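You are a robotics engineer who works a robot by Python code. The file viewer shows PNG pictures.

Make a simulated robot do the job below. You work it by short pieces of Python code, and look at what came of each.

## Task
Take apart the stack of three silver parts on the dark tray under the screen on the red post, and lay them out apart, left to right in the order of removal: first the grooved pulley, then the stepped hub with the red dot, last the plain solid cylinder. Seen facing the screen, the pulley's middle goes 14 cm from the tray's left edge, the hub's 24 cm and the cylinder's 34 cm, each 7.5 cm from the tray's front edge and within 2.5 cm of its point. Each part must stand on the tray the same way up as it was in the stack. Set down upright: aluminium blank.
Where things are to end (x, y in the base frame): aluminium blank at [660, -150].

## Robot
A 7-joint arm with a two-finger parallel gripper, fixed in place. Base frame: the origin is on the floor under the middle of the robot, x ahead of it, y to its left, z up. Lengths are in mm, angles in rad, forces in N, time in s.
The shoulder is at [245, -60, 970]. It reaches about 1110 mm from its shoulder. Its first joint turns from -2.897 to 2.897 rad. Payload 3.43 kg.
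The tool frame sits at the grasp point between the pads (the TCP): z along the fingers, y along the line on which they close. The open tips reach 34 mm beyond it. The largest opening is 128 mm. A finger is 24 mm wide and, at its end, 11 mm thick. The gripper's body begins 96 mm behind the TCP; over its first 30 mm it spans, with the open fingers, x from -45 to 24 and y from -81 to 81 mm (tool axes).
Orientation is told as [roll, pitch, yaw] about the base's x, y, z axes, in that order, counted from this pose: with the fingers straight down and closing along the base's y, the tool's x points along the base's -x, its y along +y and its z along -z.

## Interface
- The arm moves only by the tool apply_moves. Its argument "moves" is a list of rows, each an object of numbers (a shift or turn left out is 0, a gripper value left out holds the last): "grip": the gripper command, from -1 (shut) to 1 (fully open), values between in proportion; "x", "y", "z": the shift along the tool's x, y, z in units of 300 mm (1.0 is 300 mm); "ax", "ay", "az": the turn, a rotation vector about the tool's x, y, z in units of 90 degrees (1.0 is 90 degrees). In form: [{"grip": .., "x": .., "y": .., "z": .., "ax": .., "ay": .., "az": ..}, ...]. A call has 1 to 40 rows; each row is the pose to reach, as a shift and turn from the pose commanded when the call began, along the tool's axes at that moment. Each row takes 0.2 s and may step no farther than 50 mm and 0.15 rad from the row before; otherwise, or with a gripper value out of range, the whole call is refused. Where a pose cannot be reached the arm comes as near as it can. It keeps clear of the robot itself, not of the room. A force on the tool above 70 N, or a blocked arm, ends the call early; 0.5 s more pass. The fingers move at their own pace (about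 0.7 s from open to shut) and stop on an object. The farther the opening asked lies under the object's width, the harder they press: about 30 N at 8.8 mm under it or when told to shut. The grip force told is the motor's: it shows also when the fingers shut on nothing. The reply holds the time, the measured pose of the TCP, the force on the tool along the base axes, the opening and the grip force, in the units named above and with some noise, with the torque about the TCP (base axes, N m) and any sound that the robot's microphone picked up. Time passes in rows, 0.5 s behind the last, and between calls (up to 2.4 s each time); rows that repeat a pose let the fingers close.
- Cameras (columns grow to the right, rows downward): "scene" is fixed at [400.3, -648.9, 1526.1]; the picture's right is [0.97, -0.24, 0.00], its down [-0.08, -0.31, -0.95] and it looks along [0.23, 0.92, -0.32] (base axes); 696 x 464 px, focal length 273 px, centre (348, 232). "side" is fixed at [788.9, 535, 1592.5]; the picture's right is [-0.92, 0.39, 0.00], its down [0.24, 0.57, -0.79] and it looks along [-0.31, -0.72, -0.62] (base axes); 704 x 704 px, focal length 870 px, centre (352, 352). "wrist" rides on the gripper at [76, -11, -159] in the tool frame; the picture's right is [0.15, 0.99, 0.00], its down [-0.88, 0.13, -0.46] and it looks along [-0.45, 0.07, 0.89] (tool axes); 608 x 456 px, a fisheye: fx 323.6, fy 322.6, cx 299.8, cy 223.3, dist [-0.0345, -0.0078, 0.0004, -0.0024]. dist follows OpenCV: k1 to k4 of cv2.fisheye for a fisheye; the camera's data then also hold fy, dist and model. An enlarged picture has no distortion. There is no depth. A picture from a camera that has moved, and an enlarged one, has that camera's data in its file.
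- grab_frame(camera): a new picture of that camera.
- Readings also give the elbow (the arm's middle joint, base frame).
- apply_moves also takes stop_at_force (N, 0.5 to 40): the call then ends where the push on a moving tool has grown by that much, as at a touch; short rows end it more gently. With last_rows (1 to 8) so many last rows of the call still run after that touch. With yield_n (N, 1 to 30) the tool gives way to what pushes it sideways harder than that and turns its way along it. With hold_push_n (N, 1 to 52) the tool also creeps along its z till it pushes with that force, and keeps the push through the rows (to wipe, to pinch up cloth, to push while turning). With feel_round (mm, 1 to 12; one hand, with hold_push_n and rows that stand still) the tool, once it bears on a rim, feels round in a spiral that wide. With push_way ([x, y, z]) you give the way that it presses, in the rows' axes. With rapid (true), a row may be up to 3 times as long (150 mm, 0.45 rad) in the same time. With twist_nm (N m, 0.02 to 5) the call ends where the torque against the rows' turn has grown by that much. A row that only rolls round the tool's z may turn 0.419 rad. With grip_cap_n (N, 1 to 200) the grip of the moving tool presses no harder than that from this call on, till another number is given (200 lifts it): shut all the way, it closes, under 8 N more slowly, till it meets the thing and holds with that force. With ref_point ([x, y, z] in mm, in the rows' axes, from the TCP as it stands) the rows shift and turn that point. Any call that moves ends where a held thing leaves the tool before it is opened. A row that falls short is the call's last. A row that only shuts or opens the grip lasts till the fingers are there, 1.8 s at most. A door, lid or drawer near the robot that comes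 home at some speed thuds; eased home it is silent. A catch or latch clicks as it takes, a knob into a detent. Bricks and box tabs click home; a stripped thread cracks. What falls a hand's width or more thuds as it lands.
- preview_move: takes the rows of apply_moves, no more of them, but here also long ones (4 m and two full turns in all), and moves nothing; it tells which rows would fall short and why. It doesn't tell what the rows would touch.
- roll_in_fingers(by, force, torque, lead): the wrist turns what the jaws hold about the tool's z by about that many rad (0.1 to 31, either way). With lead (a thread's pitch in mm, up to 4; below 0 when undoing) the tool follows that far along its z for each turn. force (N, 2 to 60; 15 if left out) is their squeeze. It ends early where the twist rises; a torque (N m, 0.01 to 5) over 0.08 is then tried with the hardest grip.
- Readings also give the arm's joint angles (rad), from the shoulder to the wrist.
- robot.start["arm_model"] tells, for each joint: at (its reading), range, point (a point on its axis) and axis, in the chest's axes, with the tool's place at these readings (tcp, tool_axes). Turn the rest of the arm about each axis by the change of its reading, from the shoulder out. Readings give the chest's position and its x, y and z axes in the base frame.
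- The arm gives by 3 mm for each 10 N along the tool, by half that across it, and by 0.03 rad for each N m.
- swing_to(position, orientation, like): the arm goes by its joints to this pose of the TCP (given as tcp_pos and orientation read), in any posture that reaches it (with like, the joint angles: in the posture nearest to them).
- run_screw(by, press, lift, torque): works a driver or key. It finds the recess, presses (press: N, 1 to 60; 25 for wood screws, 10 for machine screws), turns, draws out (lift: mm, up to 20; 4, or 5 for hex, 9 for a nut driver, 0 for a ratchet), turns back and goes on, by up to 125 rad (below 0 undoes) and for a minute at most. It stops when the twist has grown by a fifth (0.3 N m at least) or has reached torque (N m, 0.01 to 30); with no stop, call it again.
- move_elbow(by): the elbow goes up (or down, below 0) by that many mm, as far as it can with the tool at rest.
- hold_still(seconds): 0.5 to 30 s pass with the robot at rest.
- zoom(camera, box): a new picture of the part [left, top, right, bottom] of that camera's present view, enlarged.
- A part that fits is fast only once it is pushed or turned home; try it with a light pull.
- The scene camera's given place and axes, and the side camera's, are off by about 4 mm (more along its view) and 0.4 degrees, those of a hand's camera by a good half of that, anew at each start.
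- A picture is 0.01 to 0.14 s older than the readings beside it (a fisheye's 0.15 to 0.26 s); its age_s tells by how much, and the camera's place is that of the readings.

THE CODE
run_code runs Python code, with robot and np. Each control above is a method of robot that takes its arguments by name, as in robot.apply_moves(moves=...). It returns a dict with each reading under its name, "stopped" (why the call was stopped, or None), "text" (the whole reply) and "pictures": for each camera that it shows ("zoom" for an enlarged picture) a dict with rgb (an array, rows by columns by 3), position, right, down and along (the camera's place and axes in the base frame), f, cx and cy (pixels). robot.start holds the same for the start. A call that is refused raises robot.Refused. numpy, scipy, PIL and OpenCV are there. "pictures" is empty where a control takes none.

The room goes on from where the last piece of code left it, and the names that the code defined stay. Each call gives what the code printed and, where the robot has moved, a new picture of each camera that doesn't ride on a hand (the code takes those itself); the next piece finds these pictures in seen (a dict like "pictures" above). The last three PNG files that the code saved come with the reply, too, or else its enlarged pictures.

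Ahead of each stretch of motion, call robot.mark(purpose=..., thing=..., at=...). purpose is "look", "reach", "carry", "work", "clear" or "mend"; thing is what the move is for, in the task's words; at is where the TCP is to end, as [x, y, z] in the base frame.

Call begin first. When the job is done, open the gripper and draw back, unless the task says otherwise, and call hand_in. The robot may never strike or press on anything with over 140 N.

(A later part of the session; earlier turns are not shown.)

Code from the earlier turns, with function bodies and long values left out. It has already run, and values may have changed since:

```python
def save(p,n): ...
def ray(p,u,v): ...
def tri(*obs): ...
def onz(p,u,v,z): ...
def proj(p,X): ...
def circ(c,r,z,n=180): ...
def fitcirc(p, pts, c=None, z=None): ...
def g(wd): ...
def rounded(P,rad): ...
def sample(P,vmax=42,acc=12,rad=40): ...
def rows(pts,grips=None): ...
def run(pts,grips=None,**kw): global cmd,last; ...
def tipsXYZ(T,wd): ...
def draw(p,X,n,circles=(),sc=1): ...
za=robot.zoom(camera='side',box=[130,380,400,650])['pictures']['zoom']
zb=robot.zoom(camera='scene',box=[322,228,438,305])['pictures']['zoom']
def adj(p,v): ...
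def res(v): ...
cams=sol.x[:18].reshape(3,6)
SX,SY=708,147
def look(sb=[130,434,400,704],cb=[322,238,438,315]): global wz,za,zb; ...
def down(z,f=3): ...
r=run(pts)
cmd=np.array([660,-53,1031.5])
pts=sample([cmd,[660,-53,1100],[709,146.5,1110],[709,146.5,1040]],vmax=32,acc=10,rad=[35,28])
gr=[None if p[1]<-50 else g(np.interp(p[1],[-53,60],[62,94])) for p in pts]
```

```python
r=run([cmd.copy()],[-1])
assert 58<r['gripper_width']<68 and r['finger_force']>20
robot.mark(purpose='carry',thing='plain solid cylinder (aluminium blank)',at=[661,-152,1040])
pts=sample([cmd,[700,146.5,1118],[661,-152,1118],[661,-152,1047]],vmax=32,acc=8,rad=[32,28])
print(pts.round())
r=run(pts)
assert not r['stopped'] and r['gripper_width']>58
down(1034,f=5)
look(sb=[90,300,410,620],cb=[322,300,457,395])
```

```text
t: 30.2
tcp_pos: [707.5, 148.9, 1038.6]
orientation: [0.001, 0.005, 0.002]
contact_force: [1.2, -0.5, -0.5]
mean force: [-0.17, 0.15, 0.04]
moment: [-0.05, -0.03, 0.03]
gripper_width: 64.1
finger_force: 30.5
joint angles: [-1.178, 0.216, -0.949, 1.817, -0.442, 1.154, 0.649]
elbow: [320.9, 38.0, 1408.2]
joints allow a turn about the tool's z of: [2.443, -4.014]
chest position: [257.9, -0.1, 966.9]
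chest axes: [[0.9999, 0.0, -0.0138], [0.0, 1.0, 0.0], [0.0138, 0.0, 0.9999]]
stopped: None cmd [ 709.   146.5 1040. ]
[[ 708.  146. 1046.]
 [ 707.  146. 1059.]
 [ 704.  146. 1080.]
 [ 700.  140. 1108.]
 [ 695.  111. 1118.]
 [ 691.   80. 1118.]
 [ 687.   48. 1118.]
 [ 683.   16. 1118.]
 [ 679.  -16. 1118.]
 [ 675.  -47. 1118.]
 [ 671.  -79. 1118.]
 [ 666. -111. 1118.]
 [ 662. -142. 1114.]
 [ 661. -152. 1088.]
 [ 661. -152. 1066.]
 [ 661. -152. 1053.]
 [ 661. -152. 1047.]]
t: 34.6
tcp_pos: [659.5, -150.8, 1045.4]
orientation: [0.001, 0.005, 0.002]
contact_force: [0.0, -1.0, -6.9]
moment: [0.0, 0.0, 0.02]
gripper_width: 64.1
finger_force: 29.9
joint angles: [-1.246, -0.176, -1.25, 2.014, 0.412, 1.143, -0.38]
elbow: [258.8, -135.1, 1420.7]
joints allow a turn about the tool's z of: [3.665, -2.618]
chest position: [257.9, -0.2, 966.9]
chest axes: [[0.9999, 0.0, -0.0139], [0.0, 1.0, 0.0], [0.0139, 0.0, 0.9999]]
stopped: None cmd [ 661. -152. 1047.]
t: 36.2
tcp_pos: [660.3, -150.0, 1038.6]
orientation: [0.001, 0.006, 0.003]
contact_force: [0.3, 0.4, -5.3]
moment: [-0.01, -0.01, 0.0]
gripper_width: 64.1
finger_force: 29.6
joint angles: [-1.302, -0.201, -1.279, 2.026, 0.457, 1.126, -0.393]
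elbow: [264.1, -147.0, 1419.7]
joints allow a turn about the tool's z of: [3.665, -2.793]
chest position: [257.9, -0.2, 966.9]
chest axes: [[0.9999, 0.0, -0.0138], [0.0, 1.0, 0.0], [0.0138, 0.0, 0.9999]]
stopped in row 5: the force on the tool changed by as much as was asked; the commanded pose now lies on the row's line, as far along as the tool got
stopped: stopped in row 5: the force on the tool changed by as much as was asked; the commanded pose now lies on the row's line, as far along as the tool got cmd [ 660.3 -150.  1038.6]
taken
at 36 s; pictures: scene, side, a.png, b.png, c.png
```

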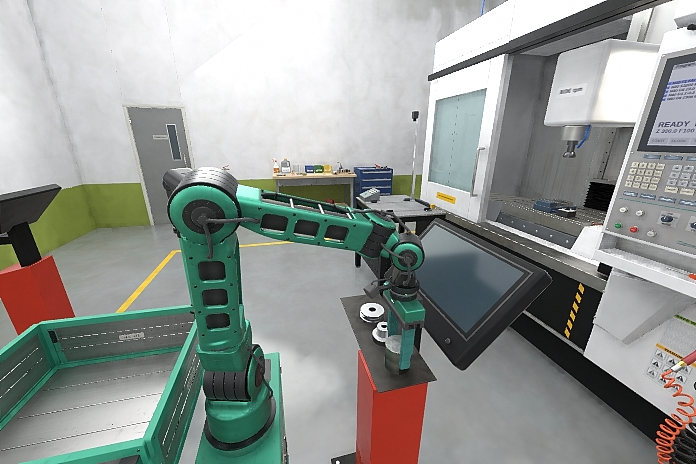

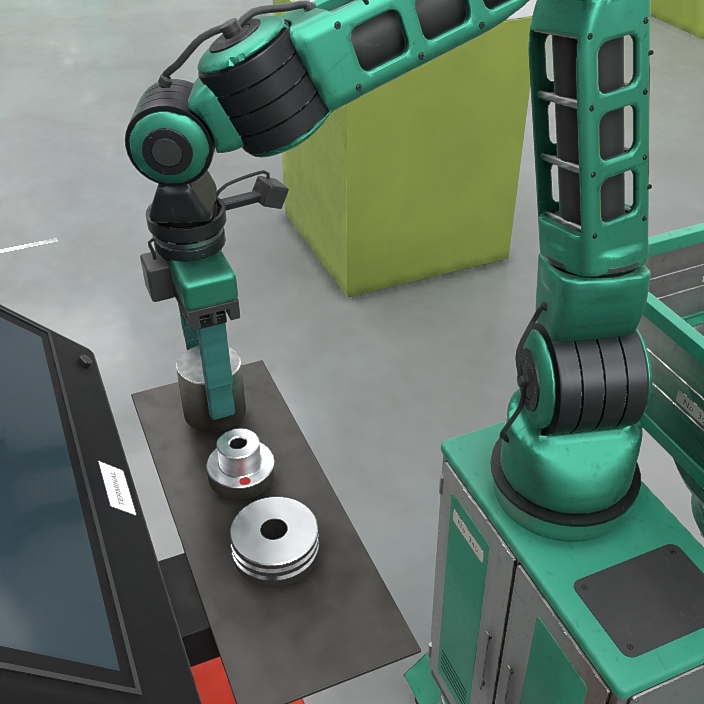

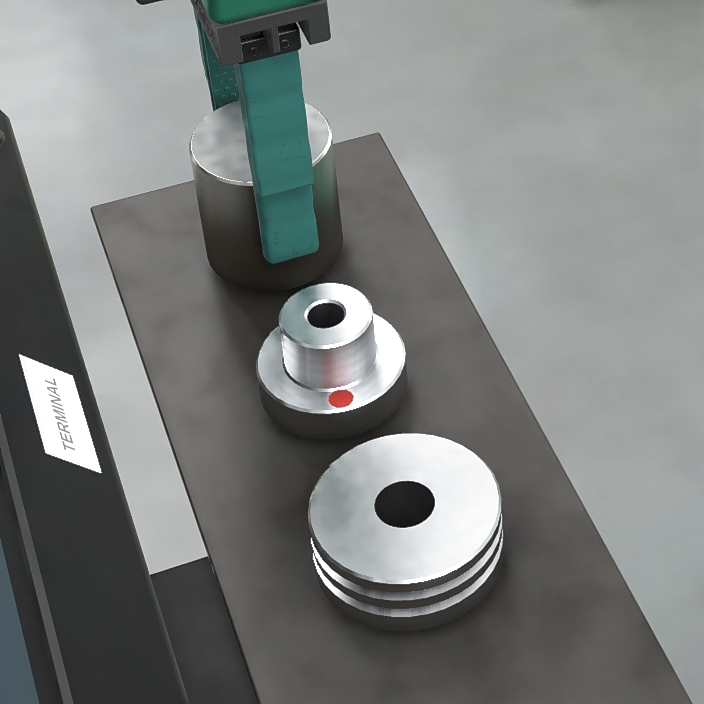

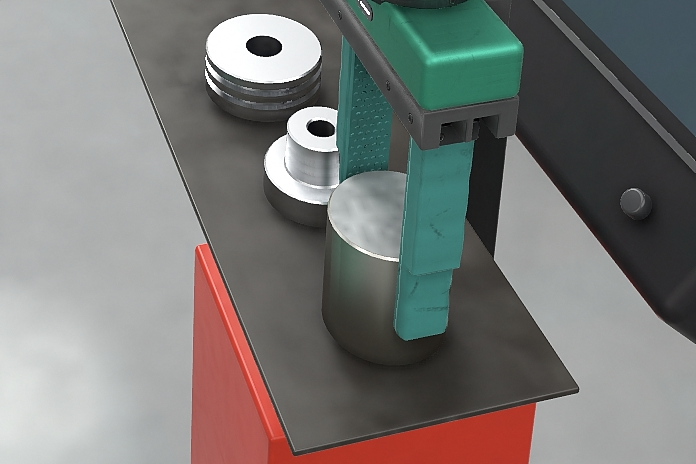

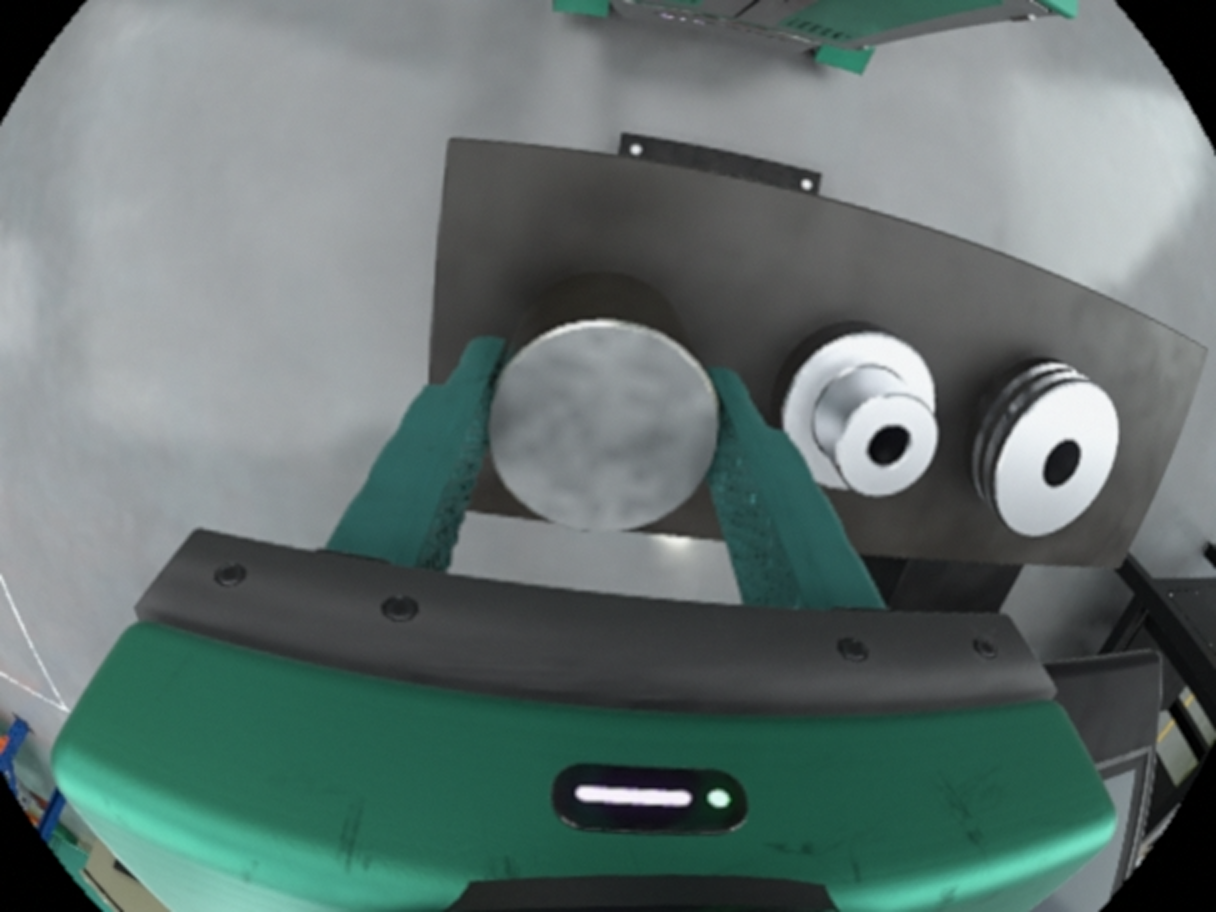

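```python
cmd=np.array([661,-152,1039.5])
robot.mark(purpose='clear',thing='plain solid cylinder (aluminium blank)',at=[590,-152,1200])
run([cmd.copy()],[g(86)])
pts=sample([cmd,[661,-152,1140],[590,-152,1200]],vmax=32,acc=10,rad=40)
run(pts,[None if p[2]<1095 else 1 for p in pts])
look(sb=[110,330,450,670],cb=[310,290,470,397])
A=adj(za,cams[1]);B=adj(zb,cams[0])
C=[circ([661.5,45.5],37.5,1005.5),circ([661.5,-54.5],20,1020),circ([661.5,-154.5],32.5,1040)]
draw(A,None,'a.png',C);draw(B,None,'b.png',C)
```

```text
t: 36.8
tcp_pos: [659.7, -150.8, 1038.7]
orientation: [0.0, 0.005, 0.002]
contact_force: [0.6, -0.3, 1.3]
mean force: [-0.55, -0.19, -1.68]
moment: [0.01, -0.02, 0.02]
gripper_width: 86.0
finger_force: 0.1
joint angles: [-1.304, -0.199, -1.279, 2.026, 0.456, 1.126, -0.389]
elbow: [262.9, -143.3, 1419.4]
joints allow a turn about the tool's z of: [3.665, -2.793]
chest position: [257.8, -0.2, 967.0]
chest axes: [[0.9999, 0.0, -0.0137], [0.0, 1.0, 0.0], [0.0137, 0.0, 0.9999]]
stopped: None cmd [ 661.  -152.  1039.5]
t: 39.2
tcp_pos: [587.1, -151.1, 1199.7]
orientation: [0.006, -0.008, 0.003]
contact_force: [-0.4, 0.4, 0.5]
moment: [0.01, -0.03, 0.01]
gripper_width: 127.8
finger_force: 0.0
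joint angles: [-0.623, -0.182, -0.517, 1.728, 1.321, 1.484, -1.211]
elbow: [215.3, -104.0, 1426.2]
joints allow a turn about the tool's z of: [4.189, -3.665]
chest position: [257.6, -0.3, 967.0]
chest axes: [[0.9999, 0.0, -0.0135], [0.0, 1.0, 0.0002], [0.0135, -0.0002, 0.9999]]
stopped: None cmd [ 590. -152. 1200.]
taken
at 39 s; pictures: scene, side, c.png, a.png, b.png
```

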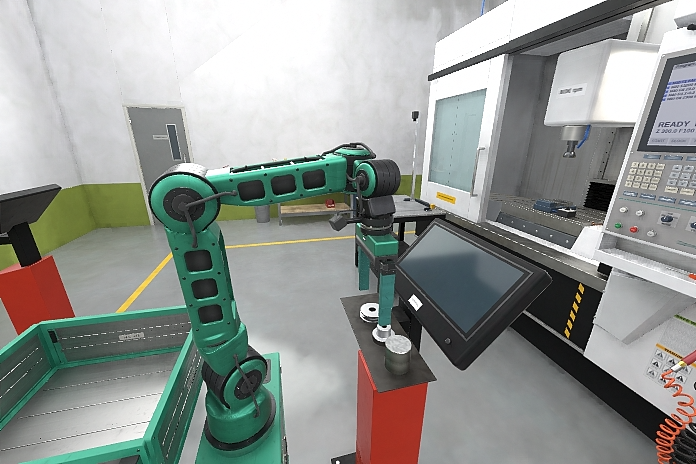

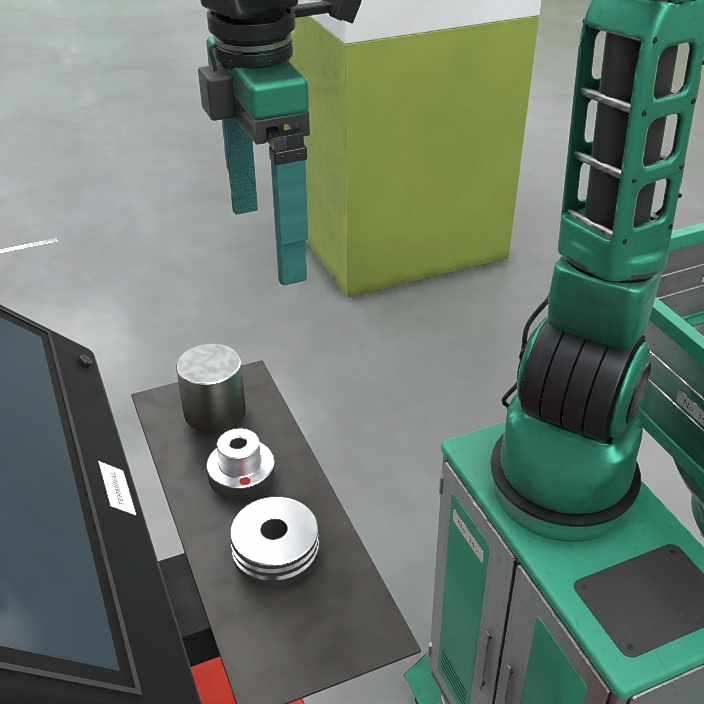

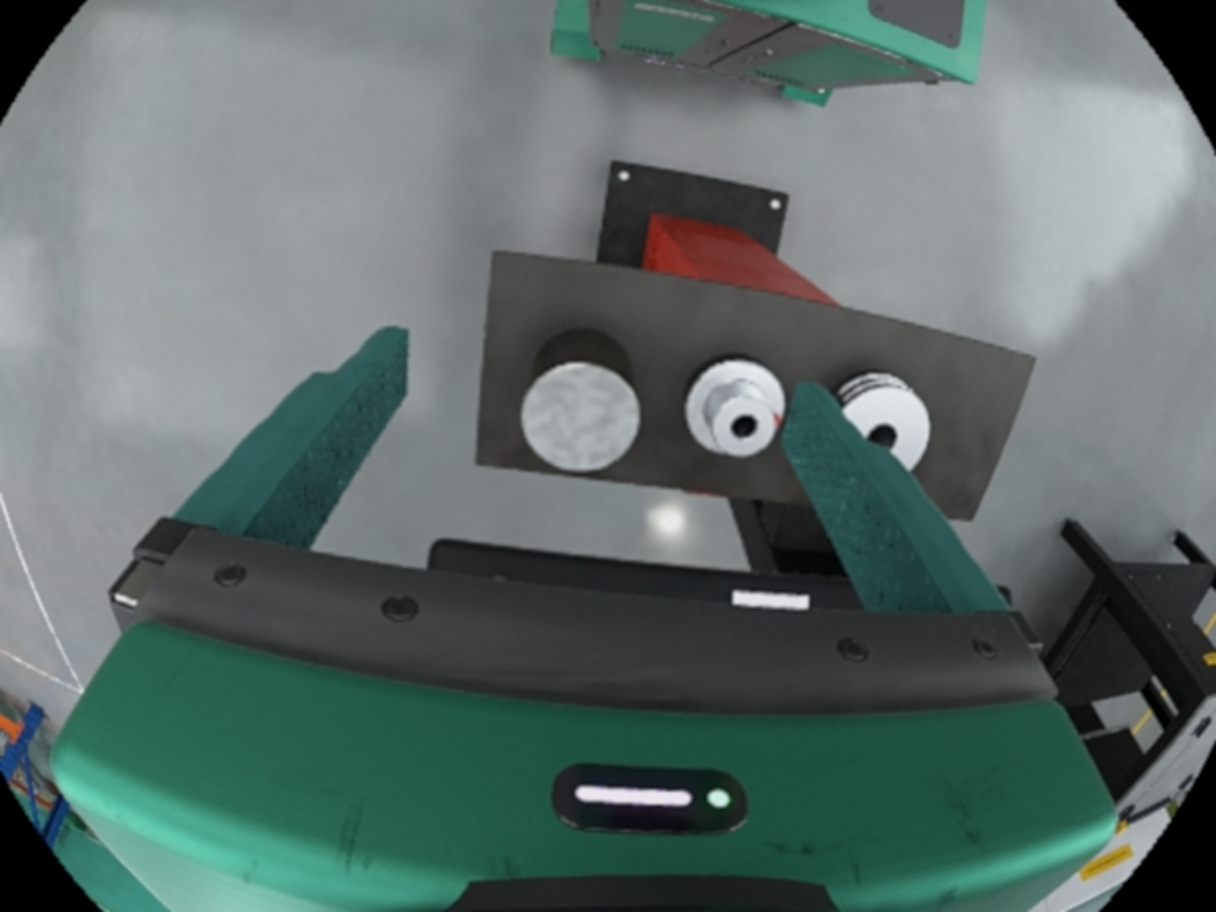

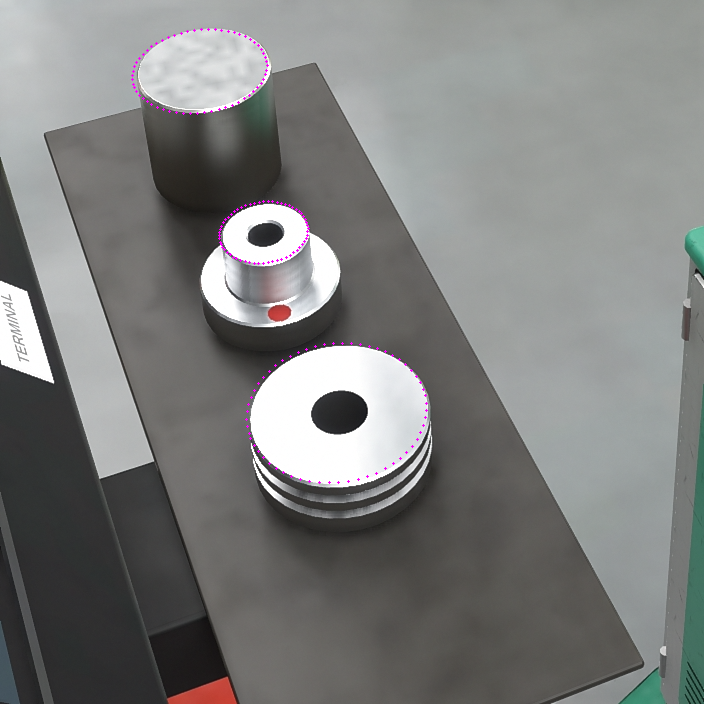

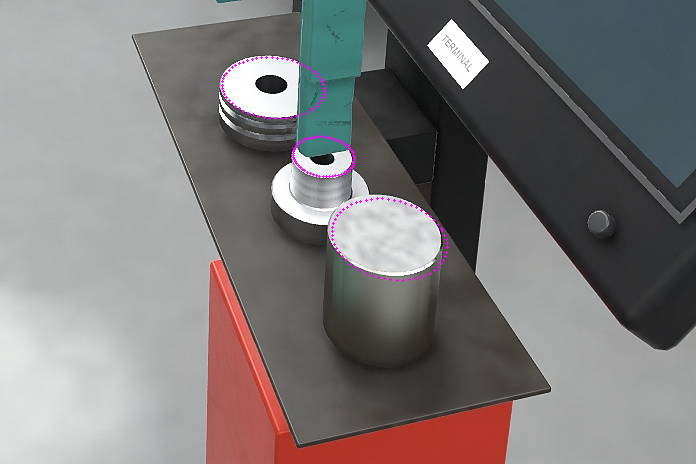

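Request:
hand_in()

```text
Handed in.
```

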